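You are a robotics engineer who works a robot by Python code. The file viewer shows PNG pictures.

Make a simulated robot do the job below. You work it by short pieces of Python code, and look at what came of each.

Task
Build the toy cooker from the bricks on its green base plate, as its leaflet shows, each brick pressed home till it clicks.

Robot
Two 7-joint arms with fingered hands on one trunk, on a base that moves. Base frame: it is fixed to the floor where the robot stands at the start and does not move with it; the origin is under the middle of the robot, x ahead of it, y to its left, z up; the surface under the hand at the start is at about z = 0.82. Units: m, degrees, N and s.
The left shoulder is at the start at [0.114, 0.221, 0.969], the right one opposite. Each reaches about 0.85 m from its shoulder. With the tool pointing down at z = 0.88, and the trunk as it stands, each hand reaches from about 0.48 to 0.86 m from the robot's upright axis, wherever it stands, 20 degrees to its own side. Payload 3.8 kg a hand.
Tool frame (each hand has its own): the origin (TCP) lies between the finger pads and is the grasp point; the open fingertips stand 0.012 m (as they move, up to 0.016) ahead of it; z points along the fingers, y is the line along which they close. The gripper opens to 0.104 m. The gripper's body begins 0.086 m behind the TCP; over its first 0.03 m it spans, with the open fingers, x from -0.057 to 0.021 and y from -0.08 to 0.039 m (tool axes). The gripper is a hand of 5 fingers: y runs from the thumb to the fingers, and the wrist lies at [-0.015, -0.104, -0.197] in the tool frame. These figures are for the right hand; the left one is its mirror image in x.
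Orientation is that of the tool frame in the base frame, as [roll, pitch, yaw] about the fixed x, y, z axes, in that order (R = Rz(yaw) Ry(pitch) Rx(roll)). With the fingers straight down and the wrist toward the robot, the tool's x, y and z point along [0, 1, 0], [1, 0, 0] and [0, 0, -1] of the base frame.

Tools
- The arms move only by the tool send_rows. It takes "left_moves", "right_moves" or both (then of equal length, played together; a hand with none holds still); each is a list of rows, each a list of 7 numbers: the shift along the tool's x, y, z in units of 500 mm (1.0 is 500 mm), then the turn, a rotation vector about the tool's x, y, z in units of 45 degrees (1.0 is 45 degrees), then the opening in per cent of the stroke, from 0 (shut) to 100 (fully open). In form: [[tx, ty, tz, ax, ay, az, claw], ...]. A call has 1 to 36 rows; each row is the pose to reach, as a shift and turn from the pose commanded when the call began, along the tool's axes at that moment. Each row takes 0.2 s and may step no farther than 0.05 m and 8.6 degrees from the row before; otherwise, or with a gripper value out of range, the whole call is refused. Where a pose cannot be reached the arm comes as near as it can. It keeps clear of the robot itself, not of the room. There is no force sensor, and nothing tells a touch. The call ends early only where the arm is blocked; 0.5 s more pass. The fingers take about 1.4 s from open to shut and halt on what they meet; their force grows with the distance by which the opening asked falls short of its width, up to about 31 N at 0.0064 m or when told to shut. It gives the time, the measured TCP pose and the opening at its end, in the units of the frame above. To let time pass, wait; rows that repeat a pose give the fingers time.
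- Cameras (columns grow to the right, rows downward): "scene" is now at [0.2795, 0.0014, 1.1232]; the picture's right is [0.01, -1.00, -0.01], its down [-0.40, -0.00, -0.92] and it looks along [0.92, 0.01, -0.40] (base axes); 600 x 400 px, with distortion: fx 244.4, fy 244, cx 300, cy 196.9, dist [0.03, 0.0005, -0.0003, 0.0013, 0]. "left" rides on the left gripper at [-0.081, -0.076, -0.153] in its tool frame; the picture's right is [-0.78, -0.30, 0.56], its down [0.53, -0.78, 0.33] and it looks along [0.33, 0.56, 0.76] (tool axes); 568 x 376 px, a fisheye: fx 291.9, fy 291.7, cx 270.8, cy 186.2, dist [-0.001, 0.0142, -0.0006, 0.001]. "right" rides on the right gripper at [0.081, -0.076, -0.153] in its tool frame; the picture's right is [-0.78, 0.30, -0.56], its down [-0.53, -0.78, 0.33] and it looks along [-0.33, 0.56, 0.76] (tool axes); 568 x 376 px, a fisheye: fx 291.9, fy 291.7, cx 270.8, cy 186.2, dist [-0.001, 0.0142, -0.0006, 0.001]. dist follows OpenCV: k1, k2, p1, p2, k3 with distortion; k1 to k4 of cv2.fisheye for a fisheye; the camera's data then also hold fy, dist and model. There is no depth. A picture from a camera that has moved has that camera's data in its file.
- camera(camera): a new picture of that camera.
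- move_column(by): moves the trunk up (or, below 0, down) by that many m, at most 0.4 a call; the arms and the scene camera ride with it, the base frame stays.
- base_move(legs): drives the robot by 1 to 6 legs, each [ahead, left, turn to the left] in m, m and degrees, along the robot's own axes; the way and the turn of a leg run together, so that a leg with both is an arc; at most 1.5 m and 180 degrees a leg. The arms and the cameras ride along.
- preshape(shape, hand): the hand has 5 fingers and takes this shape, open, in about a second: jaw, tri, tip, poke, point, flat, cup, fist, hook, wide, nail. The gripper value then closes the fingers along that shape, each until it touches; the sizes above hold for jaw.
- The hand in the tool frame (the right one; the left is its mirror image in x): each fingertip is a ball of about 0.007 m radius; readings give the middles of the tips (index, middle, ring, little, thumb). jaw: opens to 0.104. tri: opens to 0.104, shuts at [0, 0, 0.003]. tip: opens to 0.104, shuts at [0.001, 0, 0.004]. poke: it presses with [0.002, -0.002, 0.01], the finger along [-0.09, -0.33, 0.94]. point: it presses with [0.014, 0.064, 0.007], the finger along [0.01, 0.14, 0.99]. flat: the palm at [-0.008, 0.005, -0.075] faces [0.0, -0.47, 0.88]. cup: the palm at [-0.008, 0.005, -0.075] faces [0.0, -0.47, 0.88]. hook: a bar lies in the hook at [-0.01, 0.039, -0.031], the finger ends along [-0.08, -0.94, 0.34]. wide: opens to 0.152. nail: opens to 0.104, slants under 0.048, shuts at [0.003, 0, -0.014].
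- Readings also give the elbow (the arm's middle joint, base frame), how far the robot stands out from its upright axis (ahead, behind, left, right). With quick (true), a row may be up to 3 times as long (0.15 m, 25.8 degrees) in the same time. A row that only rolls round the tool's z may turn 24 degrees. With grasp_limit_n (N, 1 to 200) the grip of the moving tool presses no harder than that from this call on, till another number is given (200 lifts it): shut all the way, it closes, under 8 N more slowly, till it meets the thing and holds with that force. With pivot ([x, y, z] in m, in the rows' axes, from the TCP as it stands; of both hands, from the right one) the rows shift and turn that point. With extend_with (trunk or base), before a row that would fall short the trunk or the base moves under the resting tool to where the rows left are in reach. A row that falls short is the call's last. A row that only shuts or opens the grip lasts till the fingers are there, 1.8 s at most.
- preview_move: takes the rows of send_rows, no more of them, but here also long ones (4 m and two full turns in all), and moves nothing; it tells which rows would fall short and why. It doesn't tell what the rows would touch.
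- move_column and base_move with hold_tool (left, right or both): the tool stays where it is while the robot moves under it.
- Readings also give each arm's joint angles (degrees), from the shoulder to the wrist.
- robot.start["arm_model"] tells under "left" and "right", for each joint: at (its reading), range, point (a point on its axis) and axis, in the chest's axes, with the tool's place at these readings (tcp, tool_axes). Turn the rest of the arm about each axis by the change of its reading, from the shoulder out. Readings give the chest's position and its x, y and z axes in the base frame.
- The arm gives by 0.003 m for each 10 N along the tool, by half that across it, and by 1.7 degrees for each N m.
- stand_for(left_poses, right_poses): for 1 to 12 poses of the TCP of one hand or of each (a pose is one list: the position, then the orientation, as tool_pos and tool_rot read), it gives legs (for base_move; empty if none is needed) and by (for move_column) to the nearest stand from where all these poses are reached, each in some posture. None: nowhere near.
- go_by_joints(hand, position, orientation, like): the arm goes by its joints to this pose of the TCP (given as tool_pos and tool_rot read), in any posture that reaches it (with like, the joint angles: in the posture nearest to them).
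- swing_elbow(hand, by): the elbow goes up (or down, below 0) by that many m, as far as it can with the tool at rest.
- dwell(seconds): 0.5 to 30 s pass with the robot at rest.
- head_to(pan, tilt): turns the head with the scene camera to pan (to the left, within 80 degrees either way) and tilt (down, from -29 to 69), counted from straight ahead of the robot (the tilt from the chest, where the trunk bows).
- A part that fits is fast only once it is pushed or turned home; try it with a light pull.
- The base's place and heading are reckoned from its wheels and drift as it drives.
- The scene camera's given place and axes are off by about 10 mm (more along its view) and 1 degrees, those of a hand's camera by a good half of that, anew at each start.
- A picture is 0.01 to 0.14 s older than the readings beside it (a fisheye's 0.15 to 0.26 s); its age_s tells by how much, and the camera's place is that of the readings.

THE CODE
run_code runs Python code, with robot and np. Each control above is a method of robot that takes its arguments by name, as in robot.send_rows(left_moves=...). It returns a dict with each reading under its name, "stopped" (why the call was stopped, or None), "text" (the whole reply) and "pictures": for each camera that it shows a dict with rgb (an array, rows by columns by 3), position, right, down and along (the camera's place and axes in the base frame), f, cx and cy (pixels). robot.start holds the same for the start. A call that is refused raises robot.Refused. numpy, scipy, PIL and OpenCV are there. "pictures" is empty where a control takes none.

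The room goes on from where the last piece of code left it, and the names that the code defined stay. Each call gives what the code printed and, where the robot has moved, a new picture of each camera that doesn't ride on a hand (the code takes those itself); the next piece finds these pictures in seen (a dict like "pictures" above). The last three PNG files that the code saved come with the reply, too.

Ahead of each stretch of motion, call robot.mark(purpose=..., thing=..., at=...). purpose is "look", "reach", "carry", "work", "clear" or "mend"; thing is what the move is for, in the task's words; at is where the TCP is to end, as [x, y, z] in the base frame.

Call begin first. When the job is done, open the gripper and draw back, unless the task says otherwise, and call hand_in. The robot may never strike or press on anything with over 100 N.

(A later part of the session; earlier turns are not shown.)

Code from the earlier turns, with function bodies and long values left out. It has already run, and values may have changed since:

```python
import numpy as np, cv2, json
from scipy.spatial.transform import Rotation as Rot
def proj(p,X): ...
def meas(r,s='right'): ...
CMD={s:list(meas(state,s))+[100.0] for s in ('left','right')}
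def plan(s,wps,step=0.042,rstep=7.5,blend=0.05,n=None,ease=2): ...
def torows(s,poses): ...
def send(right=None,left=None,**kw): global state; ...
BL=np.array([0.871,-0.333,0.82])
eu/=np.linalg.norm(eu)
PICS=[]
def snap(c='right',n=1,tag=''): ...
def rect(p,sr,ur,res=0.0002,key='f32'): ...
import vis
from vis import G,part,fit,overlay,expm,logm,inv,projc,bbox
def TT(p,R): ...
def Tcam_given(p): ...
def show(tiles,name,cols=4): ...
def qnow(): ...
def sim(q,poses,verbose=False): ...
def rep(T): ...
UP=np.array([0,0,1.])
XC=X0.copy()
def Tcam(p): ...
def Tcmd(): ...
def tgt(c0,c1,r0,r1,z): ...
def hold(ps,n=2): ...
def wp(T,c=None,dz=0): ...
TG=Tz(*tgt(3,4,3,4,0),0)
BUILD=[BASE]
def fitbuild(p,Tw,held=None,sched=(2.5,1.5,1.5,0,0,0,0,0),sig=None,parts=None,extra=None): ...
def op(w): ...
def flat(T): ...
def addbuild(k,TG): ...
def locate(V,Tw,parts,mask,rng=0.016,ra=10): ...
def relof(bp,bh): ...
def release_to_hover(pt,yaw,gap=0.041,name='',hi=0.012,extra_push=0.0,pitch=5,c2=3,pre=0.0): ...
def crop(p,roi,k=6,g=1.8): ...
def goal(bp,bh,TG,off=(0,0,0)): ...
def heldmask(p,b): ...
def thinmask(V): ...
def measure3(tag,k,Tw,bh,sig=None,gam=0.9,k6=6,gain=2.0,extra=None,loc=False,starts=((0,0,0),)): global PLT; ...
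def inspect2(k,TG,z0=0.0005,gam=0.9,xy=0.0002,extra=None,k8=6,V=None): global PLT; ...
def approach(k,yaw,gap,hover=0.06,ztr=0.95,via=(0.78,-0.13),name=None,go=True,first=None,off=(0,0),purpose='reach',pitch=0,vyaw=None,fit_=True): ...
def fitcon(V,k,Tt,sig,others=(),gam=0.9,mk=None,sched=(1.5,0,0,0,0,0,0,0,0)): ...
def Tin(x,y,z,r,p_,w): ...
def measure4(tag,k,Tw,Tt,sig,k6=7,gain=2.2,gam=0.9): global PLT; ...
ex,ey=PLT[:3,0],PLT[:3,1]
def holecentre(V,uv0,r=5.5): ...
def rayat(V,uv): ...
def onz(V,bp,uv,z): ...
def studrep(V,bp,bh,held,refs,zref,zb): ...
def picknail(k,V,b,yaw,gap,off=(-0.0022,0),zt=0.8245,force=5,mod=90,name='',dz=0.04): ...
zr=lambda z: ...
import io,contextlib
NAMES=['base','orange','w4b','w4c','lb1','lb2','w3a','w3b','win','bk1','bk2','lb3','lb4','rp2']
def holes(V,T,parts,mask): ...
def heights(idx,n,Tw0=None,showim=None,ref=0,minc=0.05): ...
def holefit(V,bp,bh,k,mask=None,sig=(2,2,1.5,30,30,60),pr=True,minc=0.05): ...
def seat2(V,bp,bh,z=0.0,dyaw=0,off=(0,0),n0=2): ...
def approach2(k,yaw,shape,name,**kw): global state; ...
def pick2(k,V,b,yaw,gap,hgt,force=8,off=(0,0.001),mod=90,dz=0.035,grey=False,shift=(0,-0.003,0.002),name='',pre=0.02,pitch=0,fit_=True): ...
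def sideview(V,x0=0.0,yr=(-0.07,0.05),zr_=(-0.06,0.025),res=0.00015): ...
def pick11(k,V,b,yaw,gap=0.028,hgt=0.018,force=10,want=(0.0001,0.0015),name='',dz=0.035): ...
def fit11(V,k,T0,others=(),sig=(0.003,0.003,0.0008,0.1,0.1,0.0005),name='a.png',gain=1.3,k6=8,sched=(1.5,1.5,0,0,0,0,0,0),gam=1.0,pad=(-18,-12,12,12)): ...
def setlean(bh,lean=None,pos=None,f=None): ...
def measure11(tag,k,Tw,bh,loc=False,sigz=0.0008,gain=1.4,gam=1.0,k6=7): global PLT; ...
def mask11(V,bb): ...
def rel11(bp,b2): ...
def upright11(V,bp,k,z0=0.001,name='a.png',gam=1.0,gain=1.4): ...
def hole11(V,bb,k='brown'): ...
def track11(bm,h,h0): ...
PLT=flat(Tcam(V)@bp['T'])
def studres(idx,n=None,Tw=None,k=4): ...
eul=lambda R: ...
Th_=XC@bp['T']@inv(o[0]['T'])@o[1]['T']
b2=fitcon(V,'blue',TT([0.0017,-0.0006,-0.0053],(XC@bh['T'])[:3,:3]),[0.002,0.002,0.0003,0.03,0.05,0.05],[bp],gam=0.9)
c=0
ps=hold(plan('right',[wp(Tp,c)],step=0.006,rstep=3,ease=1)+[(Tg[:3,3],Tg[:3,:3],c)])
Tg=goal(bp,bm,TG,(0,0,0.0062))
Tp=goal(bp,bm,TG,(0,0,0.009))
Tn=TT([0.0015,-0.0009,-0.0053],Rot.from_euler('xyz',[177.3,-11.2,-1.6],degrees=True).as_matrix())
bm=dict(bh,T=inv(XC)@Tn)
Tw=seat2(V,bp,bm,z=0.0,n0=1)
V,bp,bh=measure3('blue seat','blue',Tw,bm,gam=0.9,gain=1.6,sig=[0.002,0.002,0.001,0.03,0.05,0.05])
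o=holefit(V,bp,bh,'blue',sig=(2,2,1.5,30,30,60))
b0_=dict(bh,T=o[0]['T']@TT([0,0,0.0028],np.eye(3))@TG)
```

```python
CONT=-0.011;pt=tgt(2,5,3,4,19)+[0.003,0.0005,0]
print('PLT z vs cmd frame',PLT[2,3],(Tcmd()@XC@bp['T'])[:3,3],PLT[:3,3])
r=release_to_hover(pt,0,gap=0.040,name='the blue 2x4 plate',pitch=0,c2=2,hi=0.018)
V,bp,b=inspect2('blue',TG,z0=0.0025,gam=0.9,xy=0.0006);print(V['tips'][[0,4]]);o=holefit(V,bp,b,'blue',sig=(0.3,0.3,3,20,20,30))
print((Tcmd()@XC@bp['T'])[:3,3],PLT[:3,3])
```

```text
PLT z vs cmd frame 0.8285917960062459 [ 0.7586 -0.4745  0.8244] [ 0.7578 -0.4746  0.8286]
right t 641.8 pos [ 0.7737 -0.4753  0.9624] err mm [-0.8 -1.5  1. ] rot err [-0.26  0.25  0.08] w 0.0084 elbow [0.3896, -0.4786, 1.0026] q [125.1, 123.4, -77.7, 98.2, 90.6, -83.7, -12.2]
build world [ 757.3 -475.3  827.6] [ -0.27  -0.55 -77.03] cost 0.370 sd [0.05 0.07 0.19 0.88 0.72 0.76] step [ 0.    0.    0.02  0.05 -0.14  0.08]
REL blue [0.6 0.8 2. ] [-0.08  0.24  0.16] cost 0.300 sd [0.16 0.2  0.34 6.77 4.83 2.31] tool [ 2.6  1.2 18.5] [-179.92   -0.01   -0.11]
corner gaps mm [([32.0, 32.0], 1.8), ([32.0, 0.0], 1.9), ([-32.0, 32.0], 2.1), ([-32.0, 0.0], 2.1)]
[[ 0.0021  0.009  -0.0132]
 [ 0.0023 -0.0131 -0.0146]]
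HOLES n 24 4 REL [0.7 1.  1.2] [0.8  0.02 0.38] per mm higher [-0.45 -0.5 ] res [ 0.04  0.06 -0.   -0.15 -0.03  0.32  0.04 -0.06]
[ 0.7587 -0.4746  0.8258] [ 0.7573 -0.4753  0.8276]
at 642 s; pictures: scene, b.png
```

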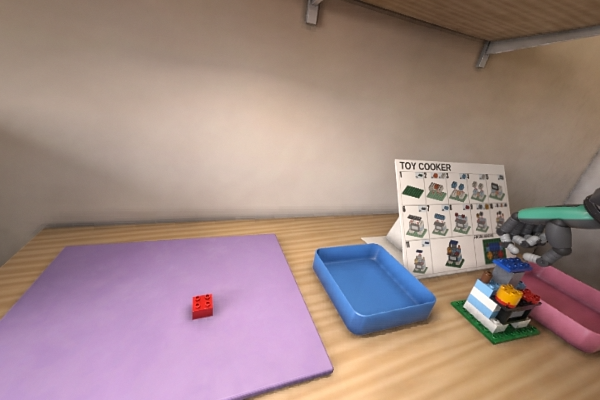

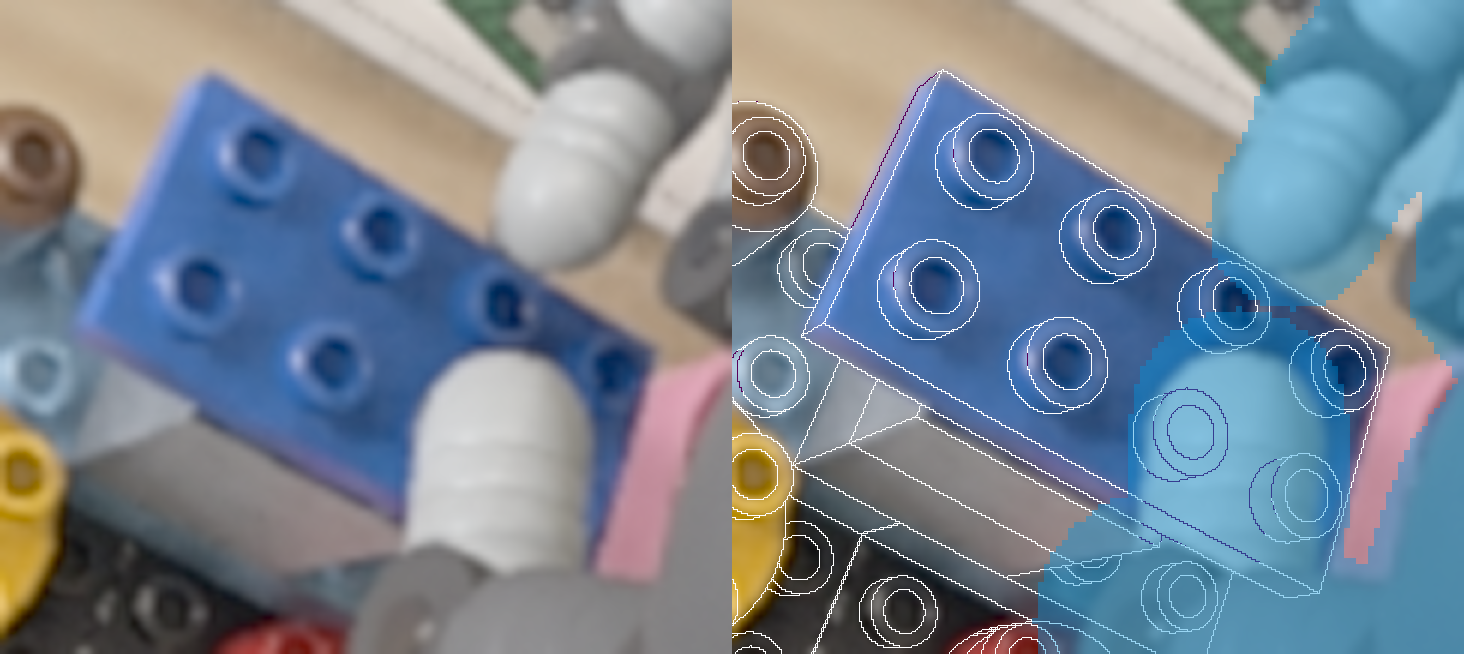

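```python
p,R,c=CMD['right'];p1=p+R@np.array([0.0002,0.0009,0]);c=2
robot.mark(purpose='work',thing='press the blue 2x4 plate home from above',at=[float(x) for x in p1-UP*0.022])
r=send(hold([(p1-UP*z,R,c) for z in (0.005,0.011,0.016,0.020,0.024,0.028,0.031,0.0338)],1),grasp_limit_n=200)
print([r['right_fingertips'][i] for i in (0,4)])
pc_=CMD['right'][0];pm=meas(r)[0];dfl=pm[2]-pc_[2];pu=np.r_[(pc_[:2]+pm[:2])/2,pm[2]]
robot.mark(purpose='clear',thing='the blue 2x4 plate',at=[float(x) for x in pu+0.034*UP])
r=send(hold([(pc_+(pu-pc_)*f,R,c) for f in (0.35,0.7,1.0)]+[(pu+UP*z,R,c) for z in (0.002,0.005,0.011,0.021,0.030,0.034)]))
V,bp,b=inspect2('blue',TG,z0=0.0,gam=0.9);o=holefit(V,bp,b,'blue',sig=(0.1,0.1,3,20,20,10))
addbuild('blue',TG);NAMES.append('blue');PLT[2,3]=0.8277;o=heights(len(PICS)-1,len(BUILD));print(rep(PLT))
V,b2=studres(len(PICS)-1);roi=bbox(V,b2['T'],BUILD,6);show(list(overlay(V,[b2],roi,4,None,1.4)),'a.png')
```

```text
right t 644.1 pos [ 0.7765 -0.4726  0.9411] err mm [ 1.1  0.8 13.5] rot err [ 0.01 -0.92 -0.01] w 0.0047 elbow [0.3799, -0.4748, 0.9951] q [125.1, 125.7, -81.5, 99.6, 90.9, -78.8, -13.0]
[[0.0039, 0.0063, -0.017], [0.0031, -0.0053, -0.0179]]
right t 646.4 pos [ 0.7752 -0.4735  0.9765] err mm [-0.7 -0.5  1.4] rot err [-0.02  0.1  -0.02] w 0.0028 elbow [0.3952, -0.4773, 1.0053] q [126.0, 121.9, -76.9, 97.3, 90.0, -85.5, -11.7]
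build world [ 753.6 -475.   827.5] [ -0.18  -0.   -77.07] cost 0.380 sd [0.06 0.08 0.22 1.03 0.86 0.88] step [-0.01 -0.    0.    0.02  0.11 -0.03]
REL blue [ 0.2 -0.  -0.3] [-1.37 -0.62  0.25] cost 0.314 sd [0.13 0.15 0.31 7.02 7.95 3.04] tool [ 3.9 -4.2 33.6] [-178.65   -0.59   -0.26]
corner gaps mm [([32.0, 32.0], -0.3), ([32.0, 0.0], 0.4), ([-32.0, 32.0], -1.0), ([-32.0, 0.0], -0.3)]
HOLES n 26 4 REL [ 0.7  0.2 -1.1] [-0.77 -1.8   0.15] per mm higher [-0.41 -0.42] res [-0.01  0.09  0.1  -0.06 -0.01  0.47  0.02 -0.11]
218 blue insp yaw 13 ref base 13 | bk1(1) 0.94±0.72 bk2(2) -0.46±0.57 lb4(1) -1.49±0.78 rp2(4) -0.91±0.47 yel(4) -0.81±0.74 brown(1) -1.10±0.68 blue(4) -1.65±0.61 rms 0.17
[ 753.6 -475.   827.7] [  0.     0.   -77.07]
218 blue insp
   base [0.2 0.3] per mm up [0.43 0.05]
   bk1 c3r1(0.54,0.18) per mm up [0.27 0.14]
   bk2 c4r1(0.22,0.15) c4r2(0.10,0.13) per mm up [0.34 0.21]
   lb4 c1r3(-0.17,-0.04) per mm up [0.13 0.29]
   rp2 c5r1(0.03,0.01) c5r2(0.11,0.17) c6r1(0.15,-0.00) c6r2(-0.07,-0.07) per mm up [0.49 0.21]
   yel c1r1(-0.00,0.10) c1r2(-0.05,0.09) c2r1(0.11,0.04) c2r2(0.03,0.10) per mm up [0.22 0.23]
   brown c1r4(0.03,0.07) per mm up [0.15 0.4 ]
   blue c2r3(-0.03,-0.26) c2r4(-0.22,-0.17) c3r3(-0.04,-0.14) c3r4(-0.12,-0.13) per mm up [0.36 0.46]
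at 646 s; pictures: scene, b.png, a.png
```

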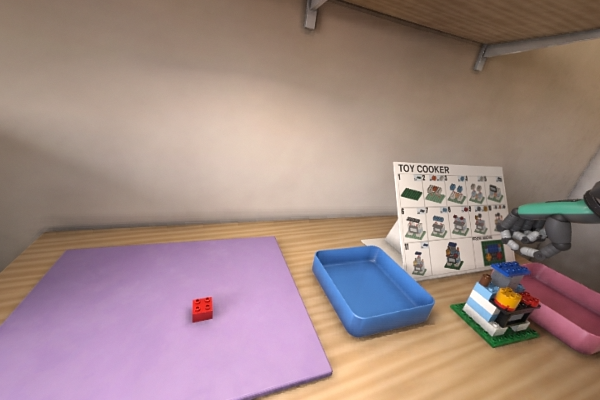

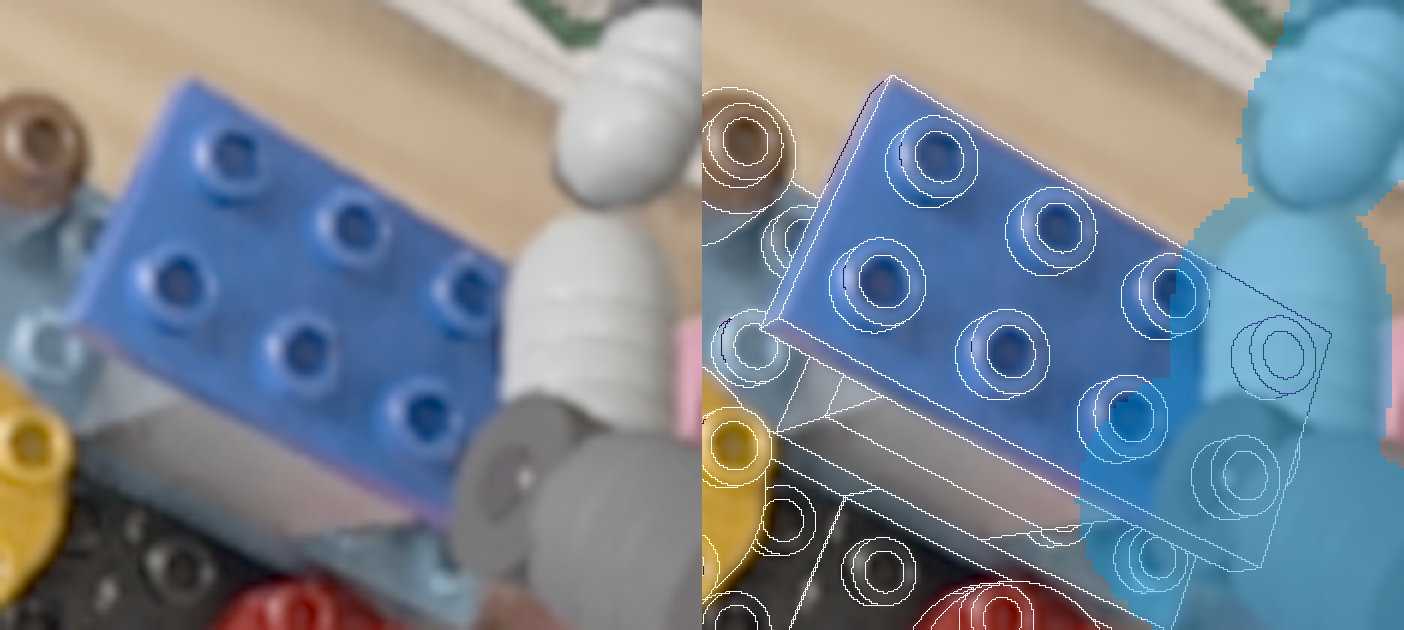

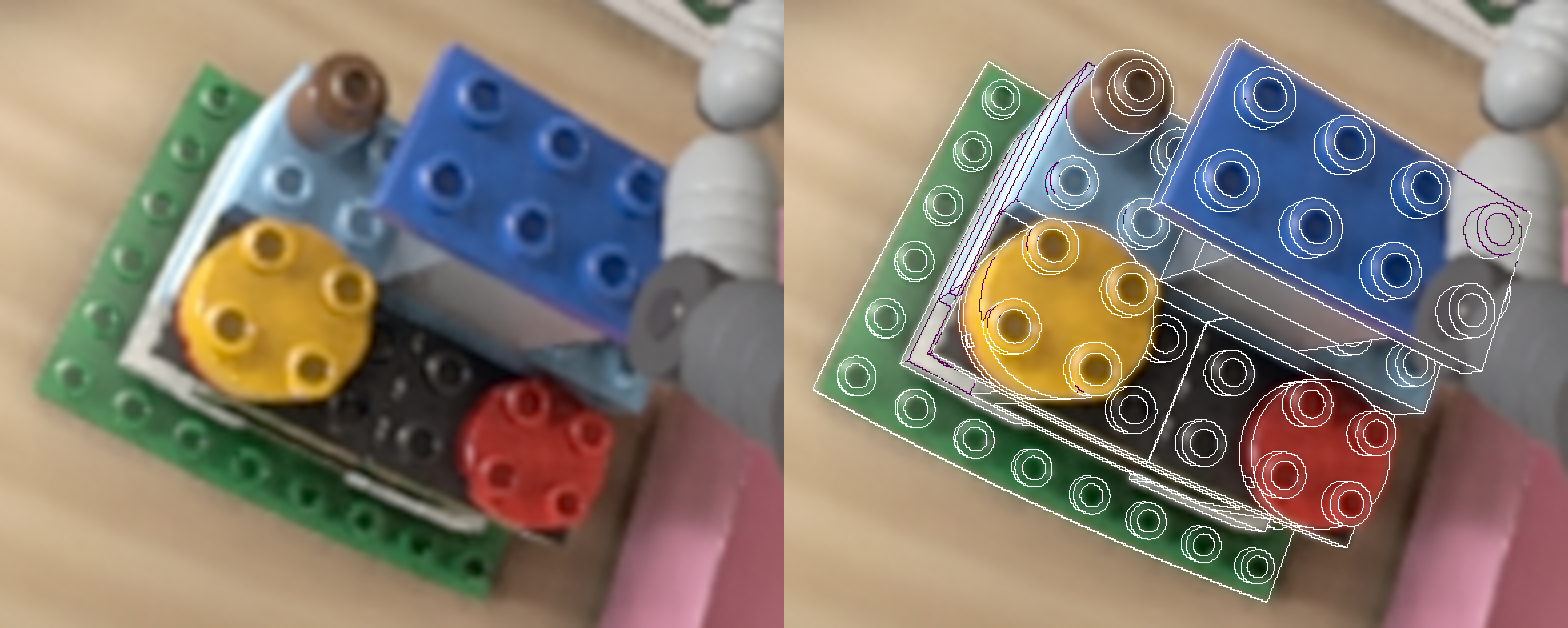

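```python
print(BL,ex,eu)
cands=[]
for i,p_ in enumerate(PICS):
    if p_['cam']!='right': continue
    try:
        X=BL+0.185*ex+0.03*eu;uv=proj(p_,X[None])[0];d=np.linalg.norm(np.array(p_['position'])-X)
        if 20<uv[0]<548 and 20<uv[1]<356 and not heldmask(p_,None)[int(uv[1]),int(uv[0])]: cands.append((round(d,3),i,p_['tag'],np.round(uv).tolist()))
    except Exception as e: pass
print(sorted(cands)[:14])
tl=[rect(PICS[i],(-0.005,0.235),(-0.005,0.17),0.0003) for i in (0,152,153,161)]
show(tl,'a.png',2)
```

```text
[ 0.871 -0.333  0.82 ] [ 0.1644 -0.9864  0.    ] [0.4896 0.1571 0.8577]
[(np.float64(0.21), 45, 'w4b seated', [125.0, 68.0]), (np.float64(0.211), 47, 'w4b pressed', [125.0, 67.0]), (np.float64(0.211), 63, 'lb1 seat', [128.0, 101.0]), (np.float64(0.212), 44, 'w4b aligned', [124.0, 71.0]), (np.float64(0.212), 46, 'w4b seated2', [123.0, 69.0]), (np.float64(0.213), 62, 'lb1 al', [127.0, 102.0]), (np.float64(0.221), 43, 'w4b over', [112.0, 88.0]), (np.float64(0.222), 48, 'w4b top1', [166.0, 94.0]), (np.float64(0.222), 61, 'lb1 over', [125.0, 112.0]), (np.float64(0.223), 86, 'w3a seat', [112.0, 116.0]), (np.float64(0.226), 85, 'w3a al', [111.0, 119.0]), (np.float64(0.233), 84, 'w3a over', [111.0, 121.0]), (np.float64(0.238), 64, 'lb1 ', [125.0, 122.0]), (np.float64(0.239), 78, 'lb2 seat4', [159.0, 70.0])]
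at 646 s; pictures: a.png
```

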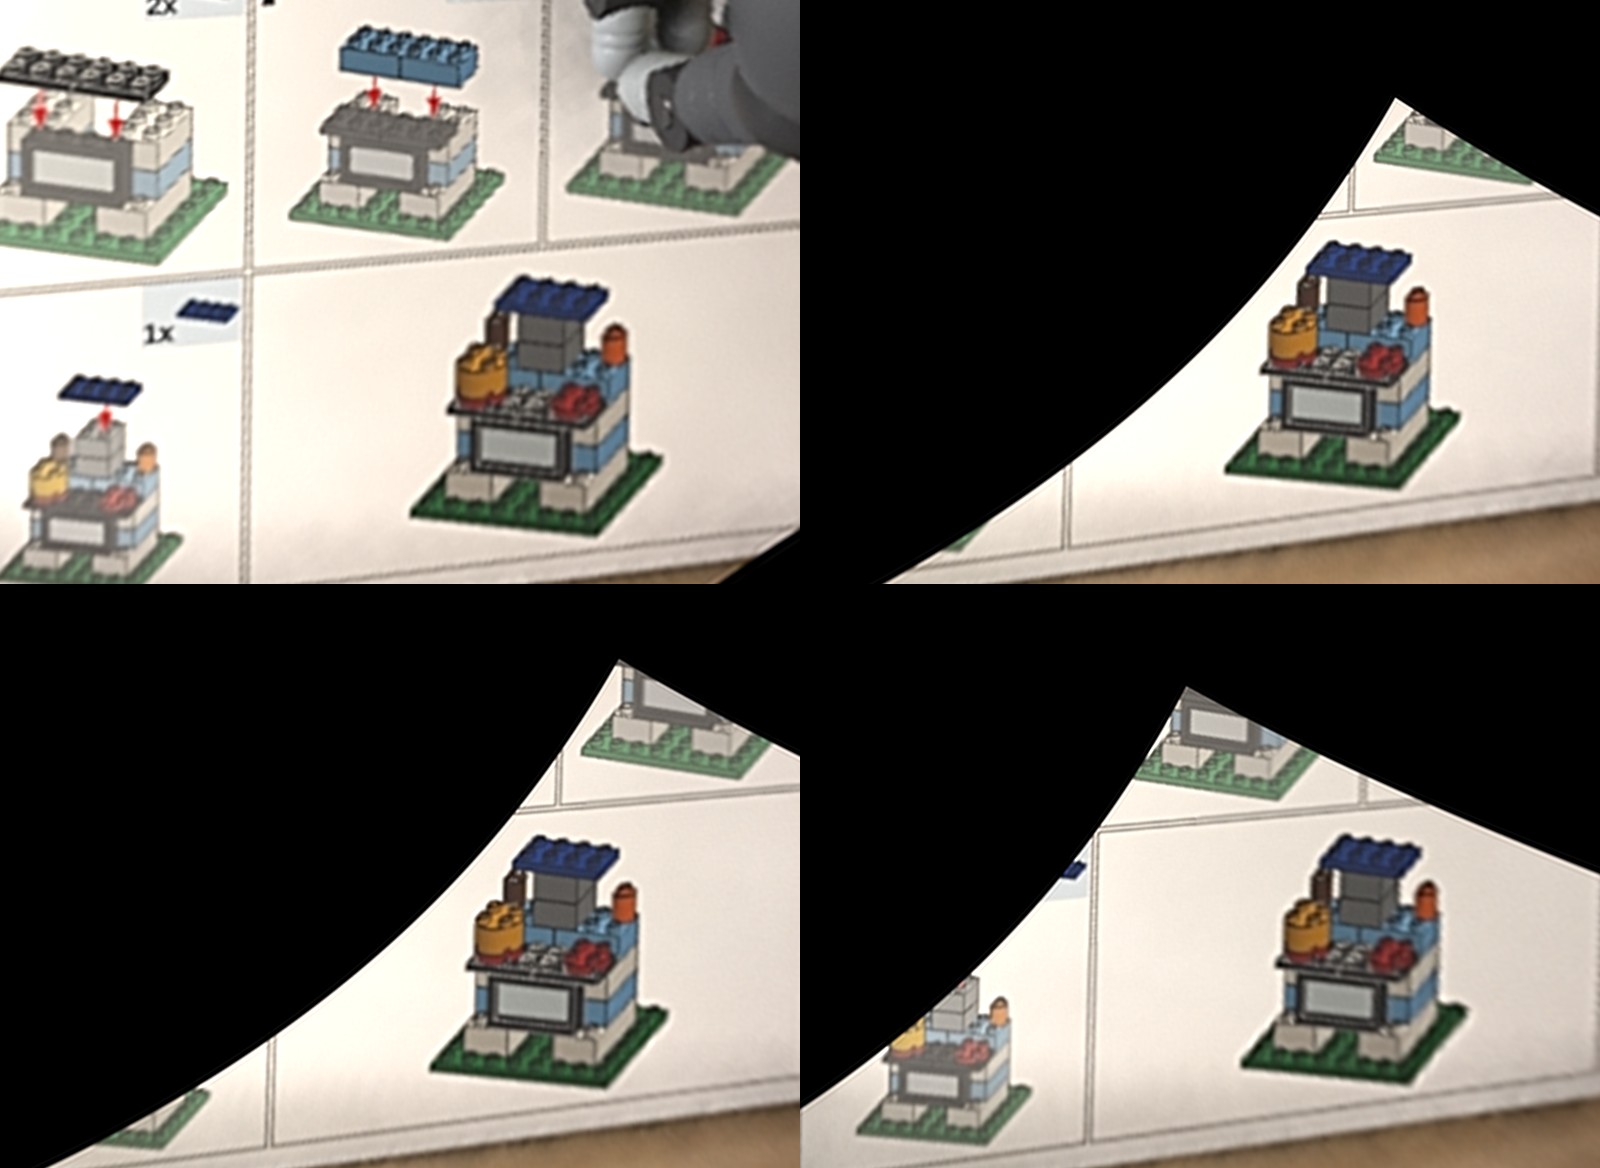

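```python
tl=[rect(PICS[i],(0.215,0.36),(-0.03,0.12),0.0002) for i in (63,86)]
show(tl,'a.png',2)
```

```text
at 646 s; pictures: a.png
```

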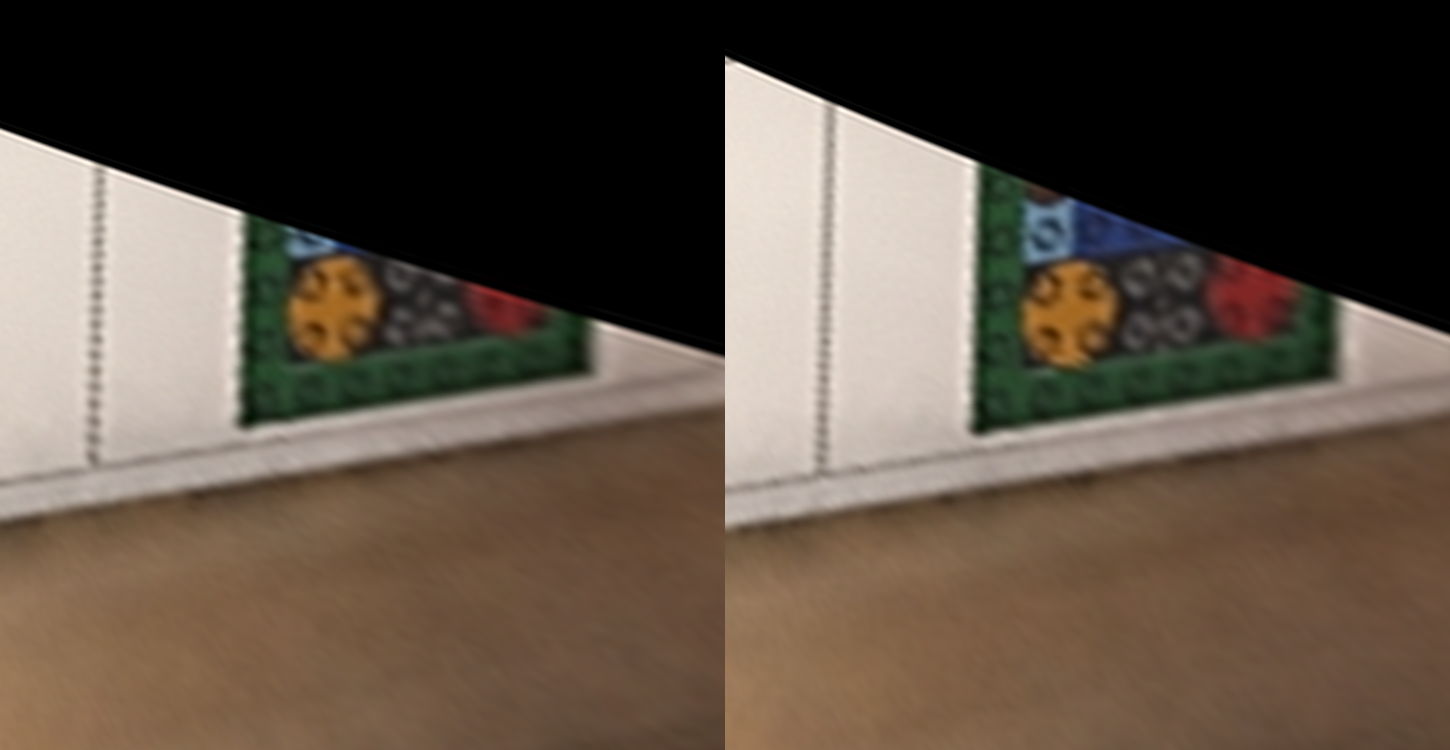

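```python
p,R,c=CMD['right']
for tp in ((0.68,-0.44,1.05),(0.69,-0.40,1.05),(0.70,-0.44,1.07),(0.72,-0.42,1.06)):
    ps=hold(plan('right',[(p+0.04*UP,R,c),(np.array(tp),R,100)],blend=0.03))
    print(tp,len(ps),sim(qnow(),ps)[1],robot.preview_move(right_moves=torows('right',ps))['text'].split('\n')[0])
```

```text
(0.68, -0.44, 1.05) 9 bad 0 minelbow 0.998 margin 13 end elbow [ 0.366 -0.477  0.998] q [ 128  127  -61  110   95 -102   -4] every row is in reach
(0.69, -0.4, 1.05) 9 bad 0 minelbow 1.002 margin 14 end elbow [ 0.376 -0.478  1.002] q [ 128  125  -62  116   96 -101    4] every row is in reach
(0.7, -0.44, 1.07) 9 bad 0 minelbow 1.010 margin 11 end elbow [ 0.393 -0.479  1.013] q [ 127  121  -59  105   94 -104   -3] every row is in reach
(0.72, -0.42, 1.06) 9 bad 0 minelbow 1.010 margin 15 end elbow [ 0.4   -0.479  1.014] q [ 127  120  -62  107   93 -100    0] every row is in reach
at 646 s; pictures: scene
```

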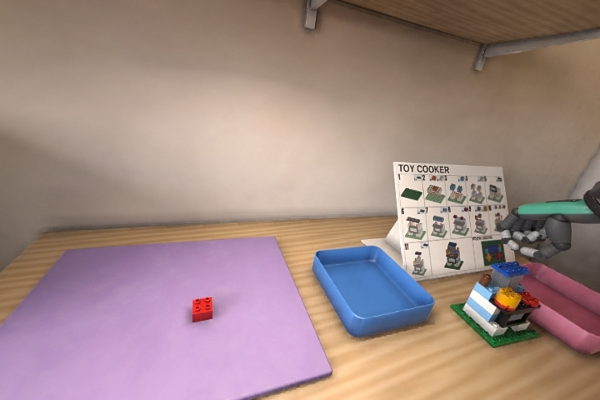

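```python
tp=np.array([0.695,-0.45,1.06]);ps=hold(plan('right',[(p+0.04*UP,R,c),(tp,R,100)],blend=0.03))
t_=robot.preview_move(right_moves=torows('right',ps))['text'].split('\n')[0];print(t_,sim(qnow(),ps)[1]);assert t_.startswith('every row')
robot.mark(purpose='clear',thing='the finished toy cooker',at=[float(x) for x in tp])
r=send(ps+[ps[-1]]*2,grasp_limit_n=200)
V=snap(n=4,tag='final');V,b2=studres(len(PICS)-1);o=heights(len(PICS)-1,len(BUILD));print(rep(Tcam(V)@b2['T']))
roi=bbox(V,b2['T'],BUILD,8);show(list(overlay(V,[b2],roi,5,None,1.4)),'a.png')
Sf=snap('scene',n=4,tag='final scene');show([crop(Sf,[435,245,560,360],7,1.3)],'b.png')
show([cv2.resize(V['rgb'],None,fx=2,fy=2,interpolation=cv2.INTER_CUBIC)],'c.png')
```

```text
every row is in reach bad 0 minelbow 1.007 margin 12 end elbow [ 0.382 -0.479  1.007] q [ 127  124  -60  105   94 -103   -5]
right t 648.8 pos [ 0.6945 -0.4499  1.0609] err mm [-0.5  0.1  0.9] rot err [-0.02  0.1  -0.12] w 0.0969 elbow [0.3762, -0.4825, 1.014] q [124.0, 124.2, -57.7, 104.8, 95.8, -102.0, -5.2]
219 final
   base [1.82 1.22] per mm up [0.44 0.24]
   bk1 c3r1(0.24,-0.18) per mm up [0.33 0.34]
   bk2 c4r1(-0.06,-0.15) c4r2(-0.31,3.08) per mm up [0.38 0.4 ]
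   lb3 c6r3(-1.51,2.48) per mm up [0.5  0.47]
   lb4 c1r3(0.12,-0.46) c2r3(-0.77,-0.66) per mm up [0.28 0.46]
   rp2 c5r1(0.70,0.13) c6r1(-0.09,-0.07) c6r2(0.26,1.23) per mm up [0.49 0.4 ]
   yel c1r1(-0.04,0.04) c1r2(-0.06,0.18) c2r1(0.11,-0.06) c2r2(-0.50,-0.02) per mm up [0.3  0.42]
   brown c1r4(0.39,0.65) per mm up [0.25 0.55]
   blue c2r3(0.00,-0.34) c2r4(-0.22,0.30) c3r3(0.21,-0.02) c3r4(-0.31,0.45) c4r3(0.28,0.08) c4r4(0.00,-0.08) c5r3(-0.29,0.08) c5r4(0.00,0.65) per mm up [0.53 0.61]
219 final yaw 13 ref base 13 | bk1(1) 0.25±1.14 bk2(2) 1.26±1.34 lb3(1) -0.41±1.00 lb4(2) -1.07±1.28 rp2(3) 1.18±1.00 yel(4) 0.31±1.32 brown(1) 1.66±1.27 blue(8) 0.67±1.27 rms 0.80
[ 753.2 -474.   828.7] [ -0.13  -0.05 -76.92]
at 654 s; pictures: scene, a.png, b.png, c.png
```

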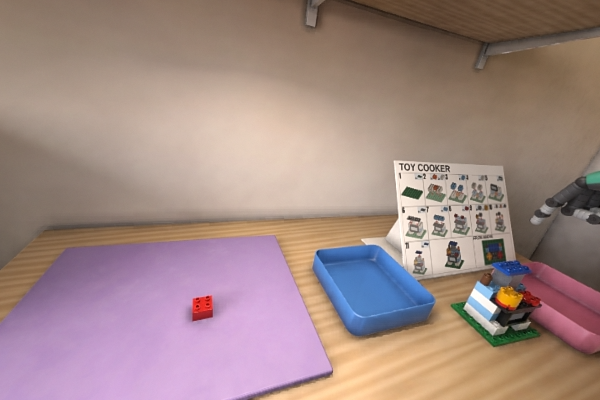

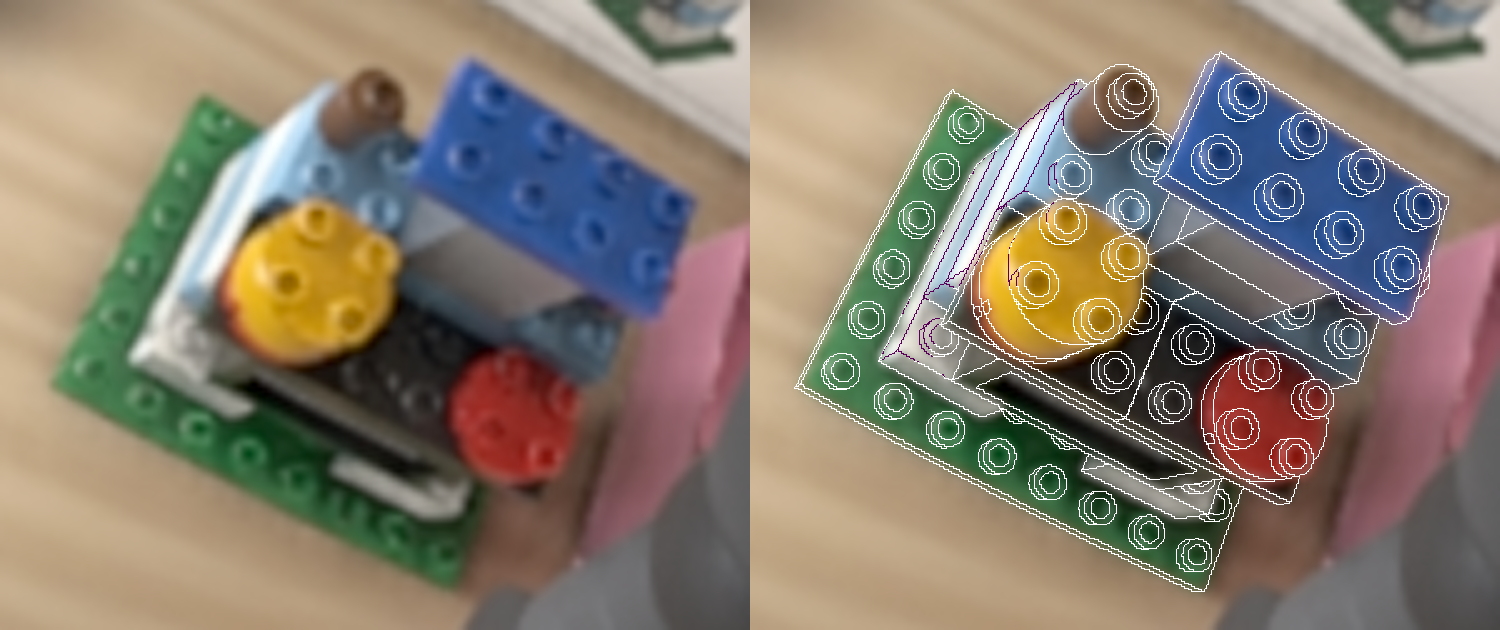

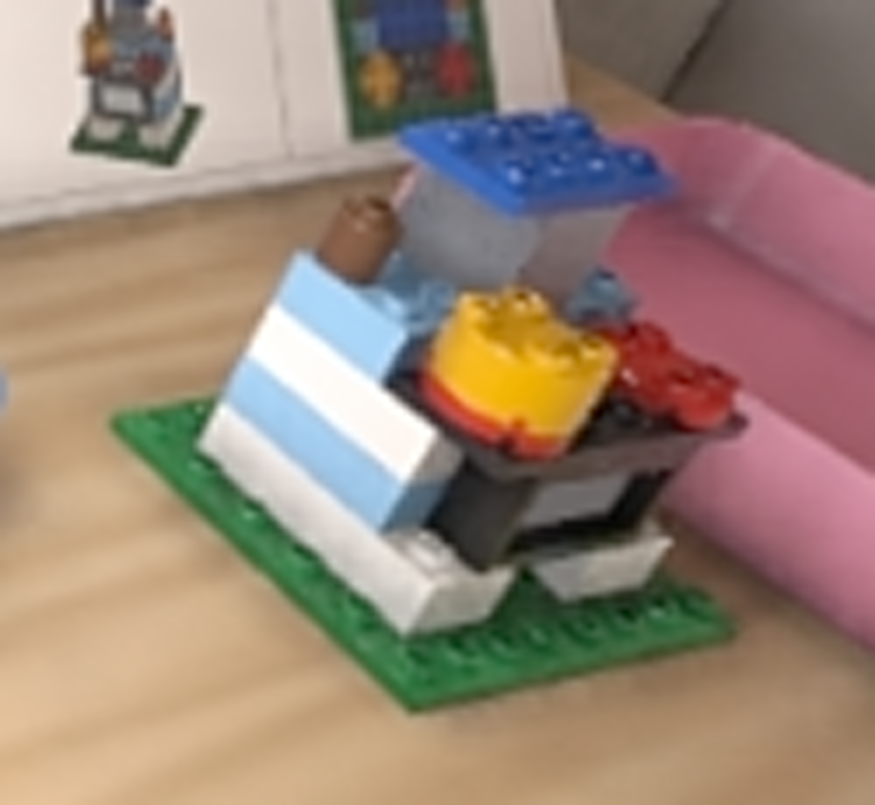

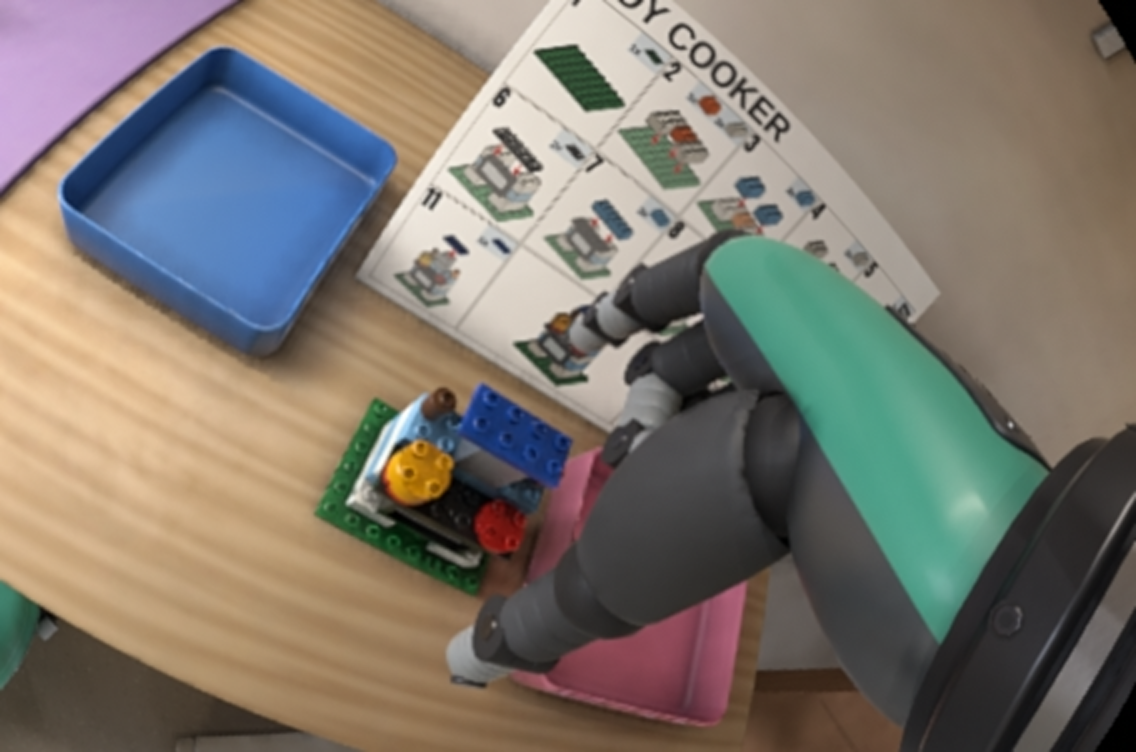

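```python
io_=NAMES.index('o11');Tw=Tcam(V)@b2['T'];out=[]
for i in range(207,len(PICS)):
    p_=PICS[i]
    if p_['cam']!='right' or not any(s in p_['tag'] for s in ('grey2 ','blue over','blue near','blue seat','blue insp','final','after')): continue
    n=len(BUILD) if i>=217 else len(BUILD)-1
    with contextlib.redirect_stdout(io.StringIO()):
        T_=locate(p_,flat(Tw),BUILD[:n],thinmask(p_),rng=0.01,ra=4);bq,_,_=fitbuild(p_,T_,None,parts=BUILD[:n],sched=(2.5,1.5,0,0))
    roi=bbox(p_,bq['T'],[BUILD[io_]],14);lab=vis.render(p_,[bq],roi)[1];vis_=(lab//8==io_+1).sum()/9;print(i,p_['tag'],'visible px',round(vis_))
    if vis_>3: im,ov=overlay(p_,[bq],roi,5,None,1.3);out+=[im,ov]
show(out[-8:],'a.png',4)
bs_=dict(T=inv(Tcam_given(Sf))@Tw,parts=BUILD,sig=[0.02]*3+[0.02]*3);o_=fit(Sf,[bs_],None,sched=(2.5,2.5,1.5,1.5,0,0,0,0),margin=5)
roi=bbox(Sf,bs_['T'],BUILD,5);lab=vis.render(Sf,[bs_],roi)[1];print('scene visible px',(lab//8==io_+1).sum()/9);show(list(overlay(Sf,[bs_],roi,8,None,1.3)),'b.png')
```

```text
207 grey2  visible px 432
208 after column visible px 430
214 blue over visible px 503
215 blue near visible px 579
216 blue seat visible px 588
217 blue insp visible px 0
218 blue insp visible px 6
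219 final visible px 19
scene visible px 0.0
at 654 s; pictures: a.png, b.png
```

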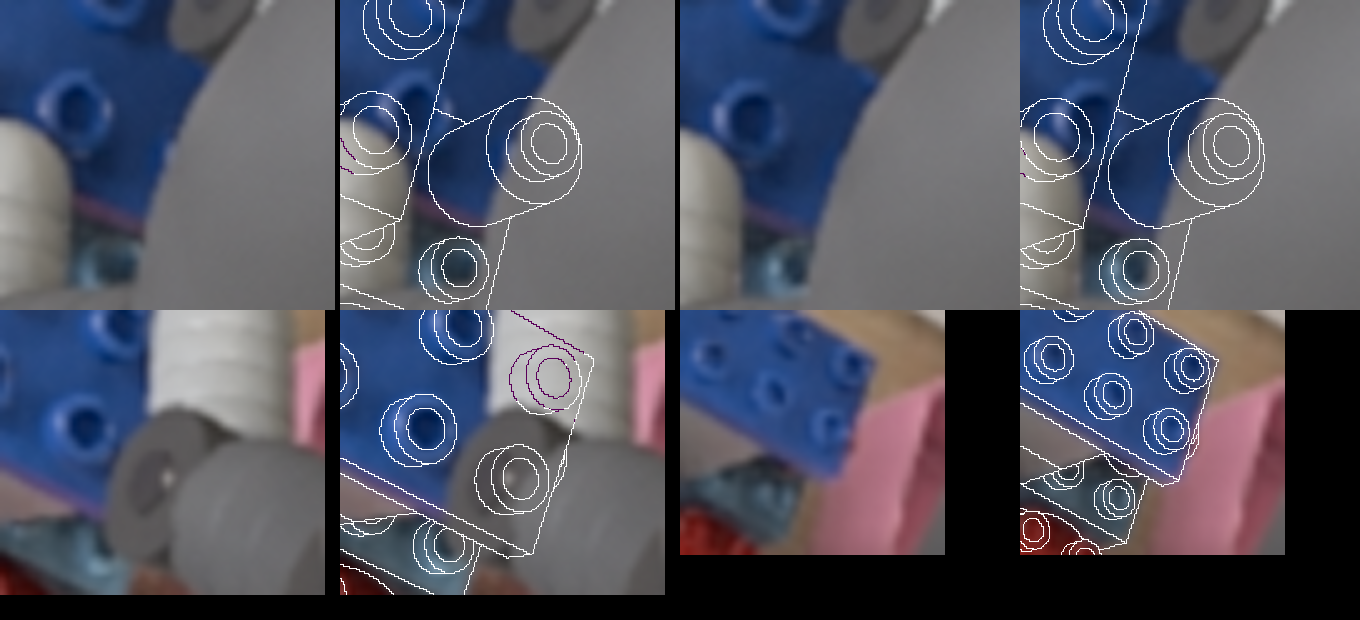

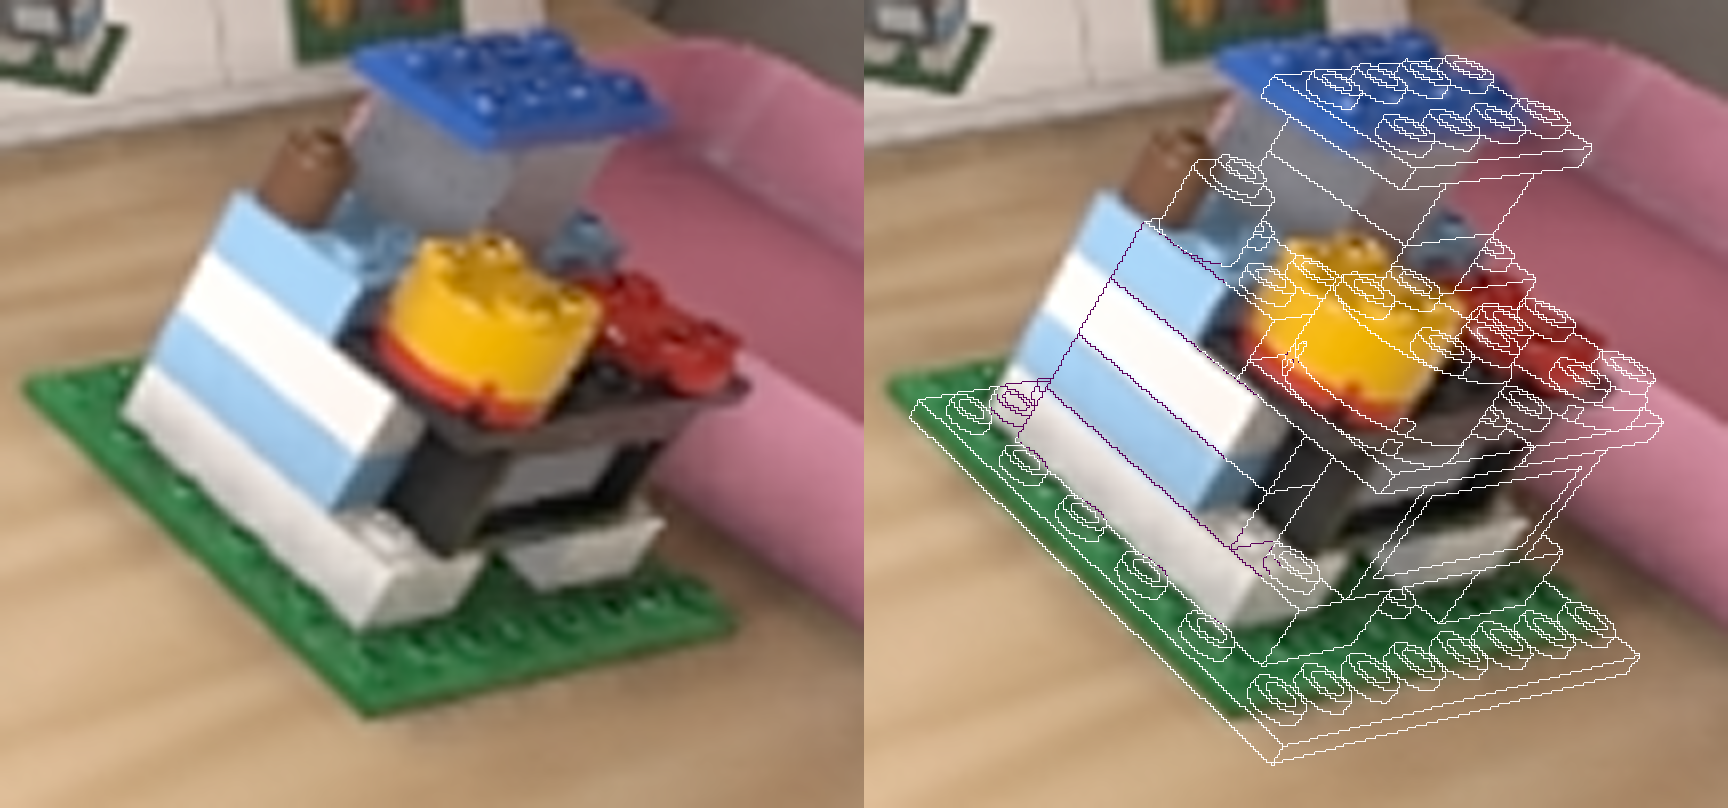

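```python
roi=bbox(V,b2['T'],[BUILD[io_]],8);im,ov=overlay(V,[b2],roi,16,None,2.0);show([im,ov],'a.png')
lab=vis.render(V,[b2],roi)[1];m=((lab//8==io_+1).reshape(lab.shape[0]//3,3,-1,3).mean((1,3))>0.6)
print(m.sum(),np.round(V['f32'][roi[1]:roi[3],roi[0]:roi[2]][m]))
```

```text
15 [[123.  76.  96.]
 [129.  77.  93.]
 [128.  74.  87.]
 [ 92.  53.  72.]
 [108.  65.  84.]
 [ 30.  29.  51.]
 [ 22.  22.  35.]
 [ 24.  22.  40.]
 [ 30.  27.  50.]
 [ 25.  23.  32.]
 [ 27.  22.  34.]
 [ 38.  30.  46.]
 [ 42.  34.  41.]
 [ 48.  39.  50.]
 [ 52.  44.  61.]]
at 654 s; pictures: a.png
```

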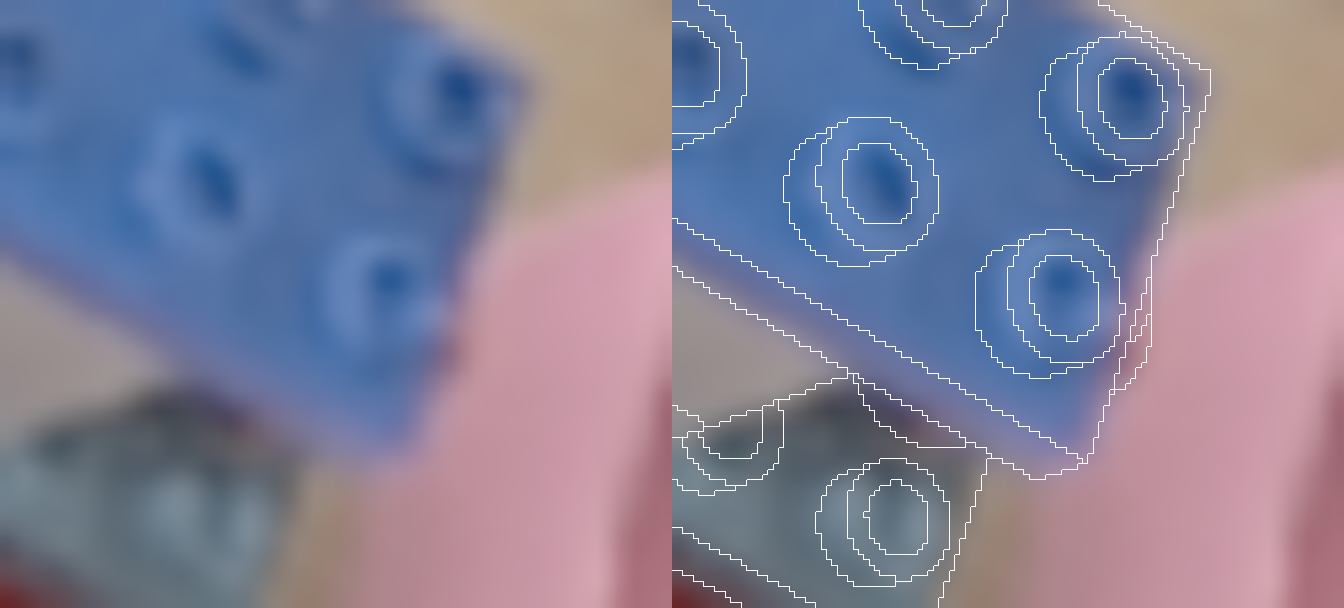

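Request:
hand_in()

```text
Handed in.
```

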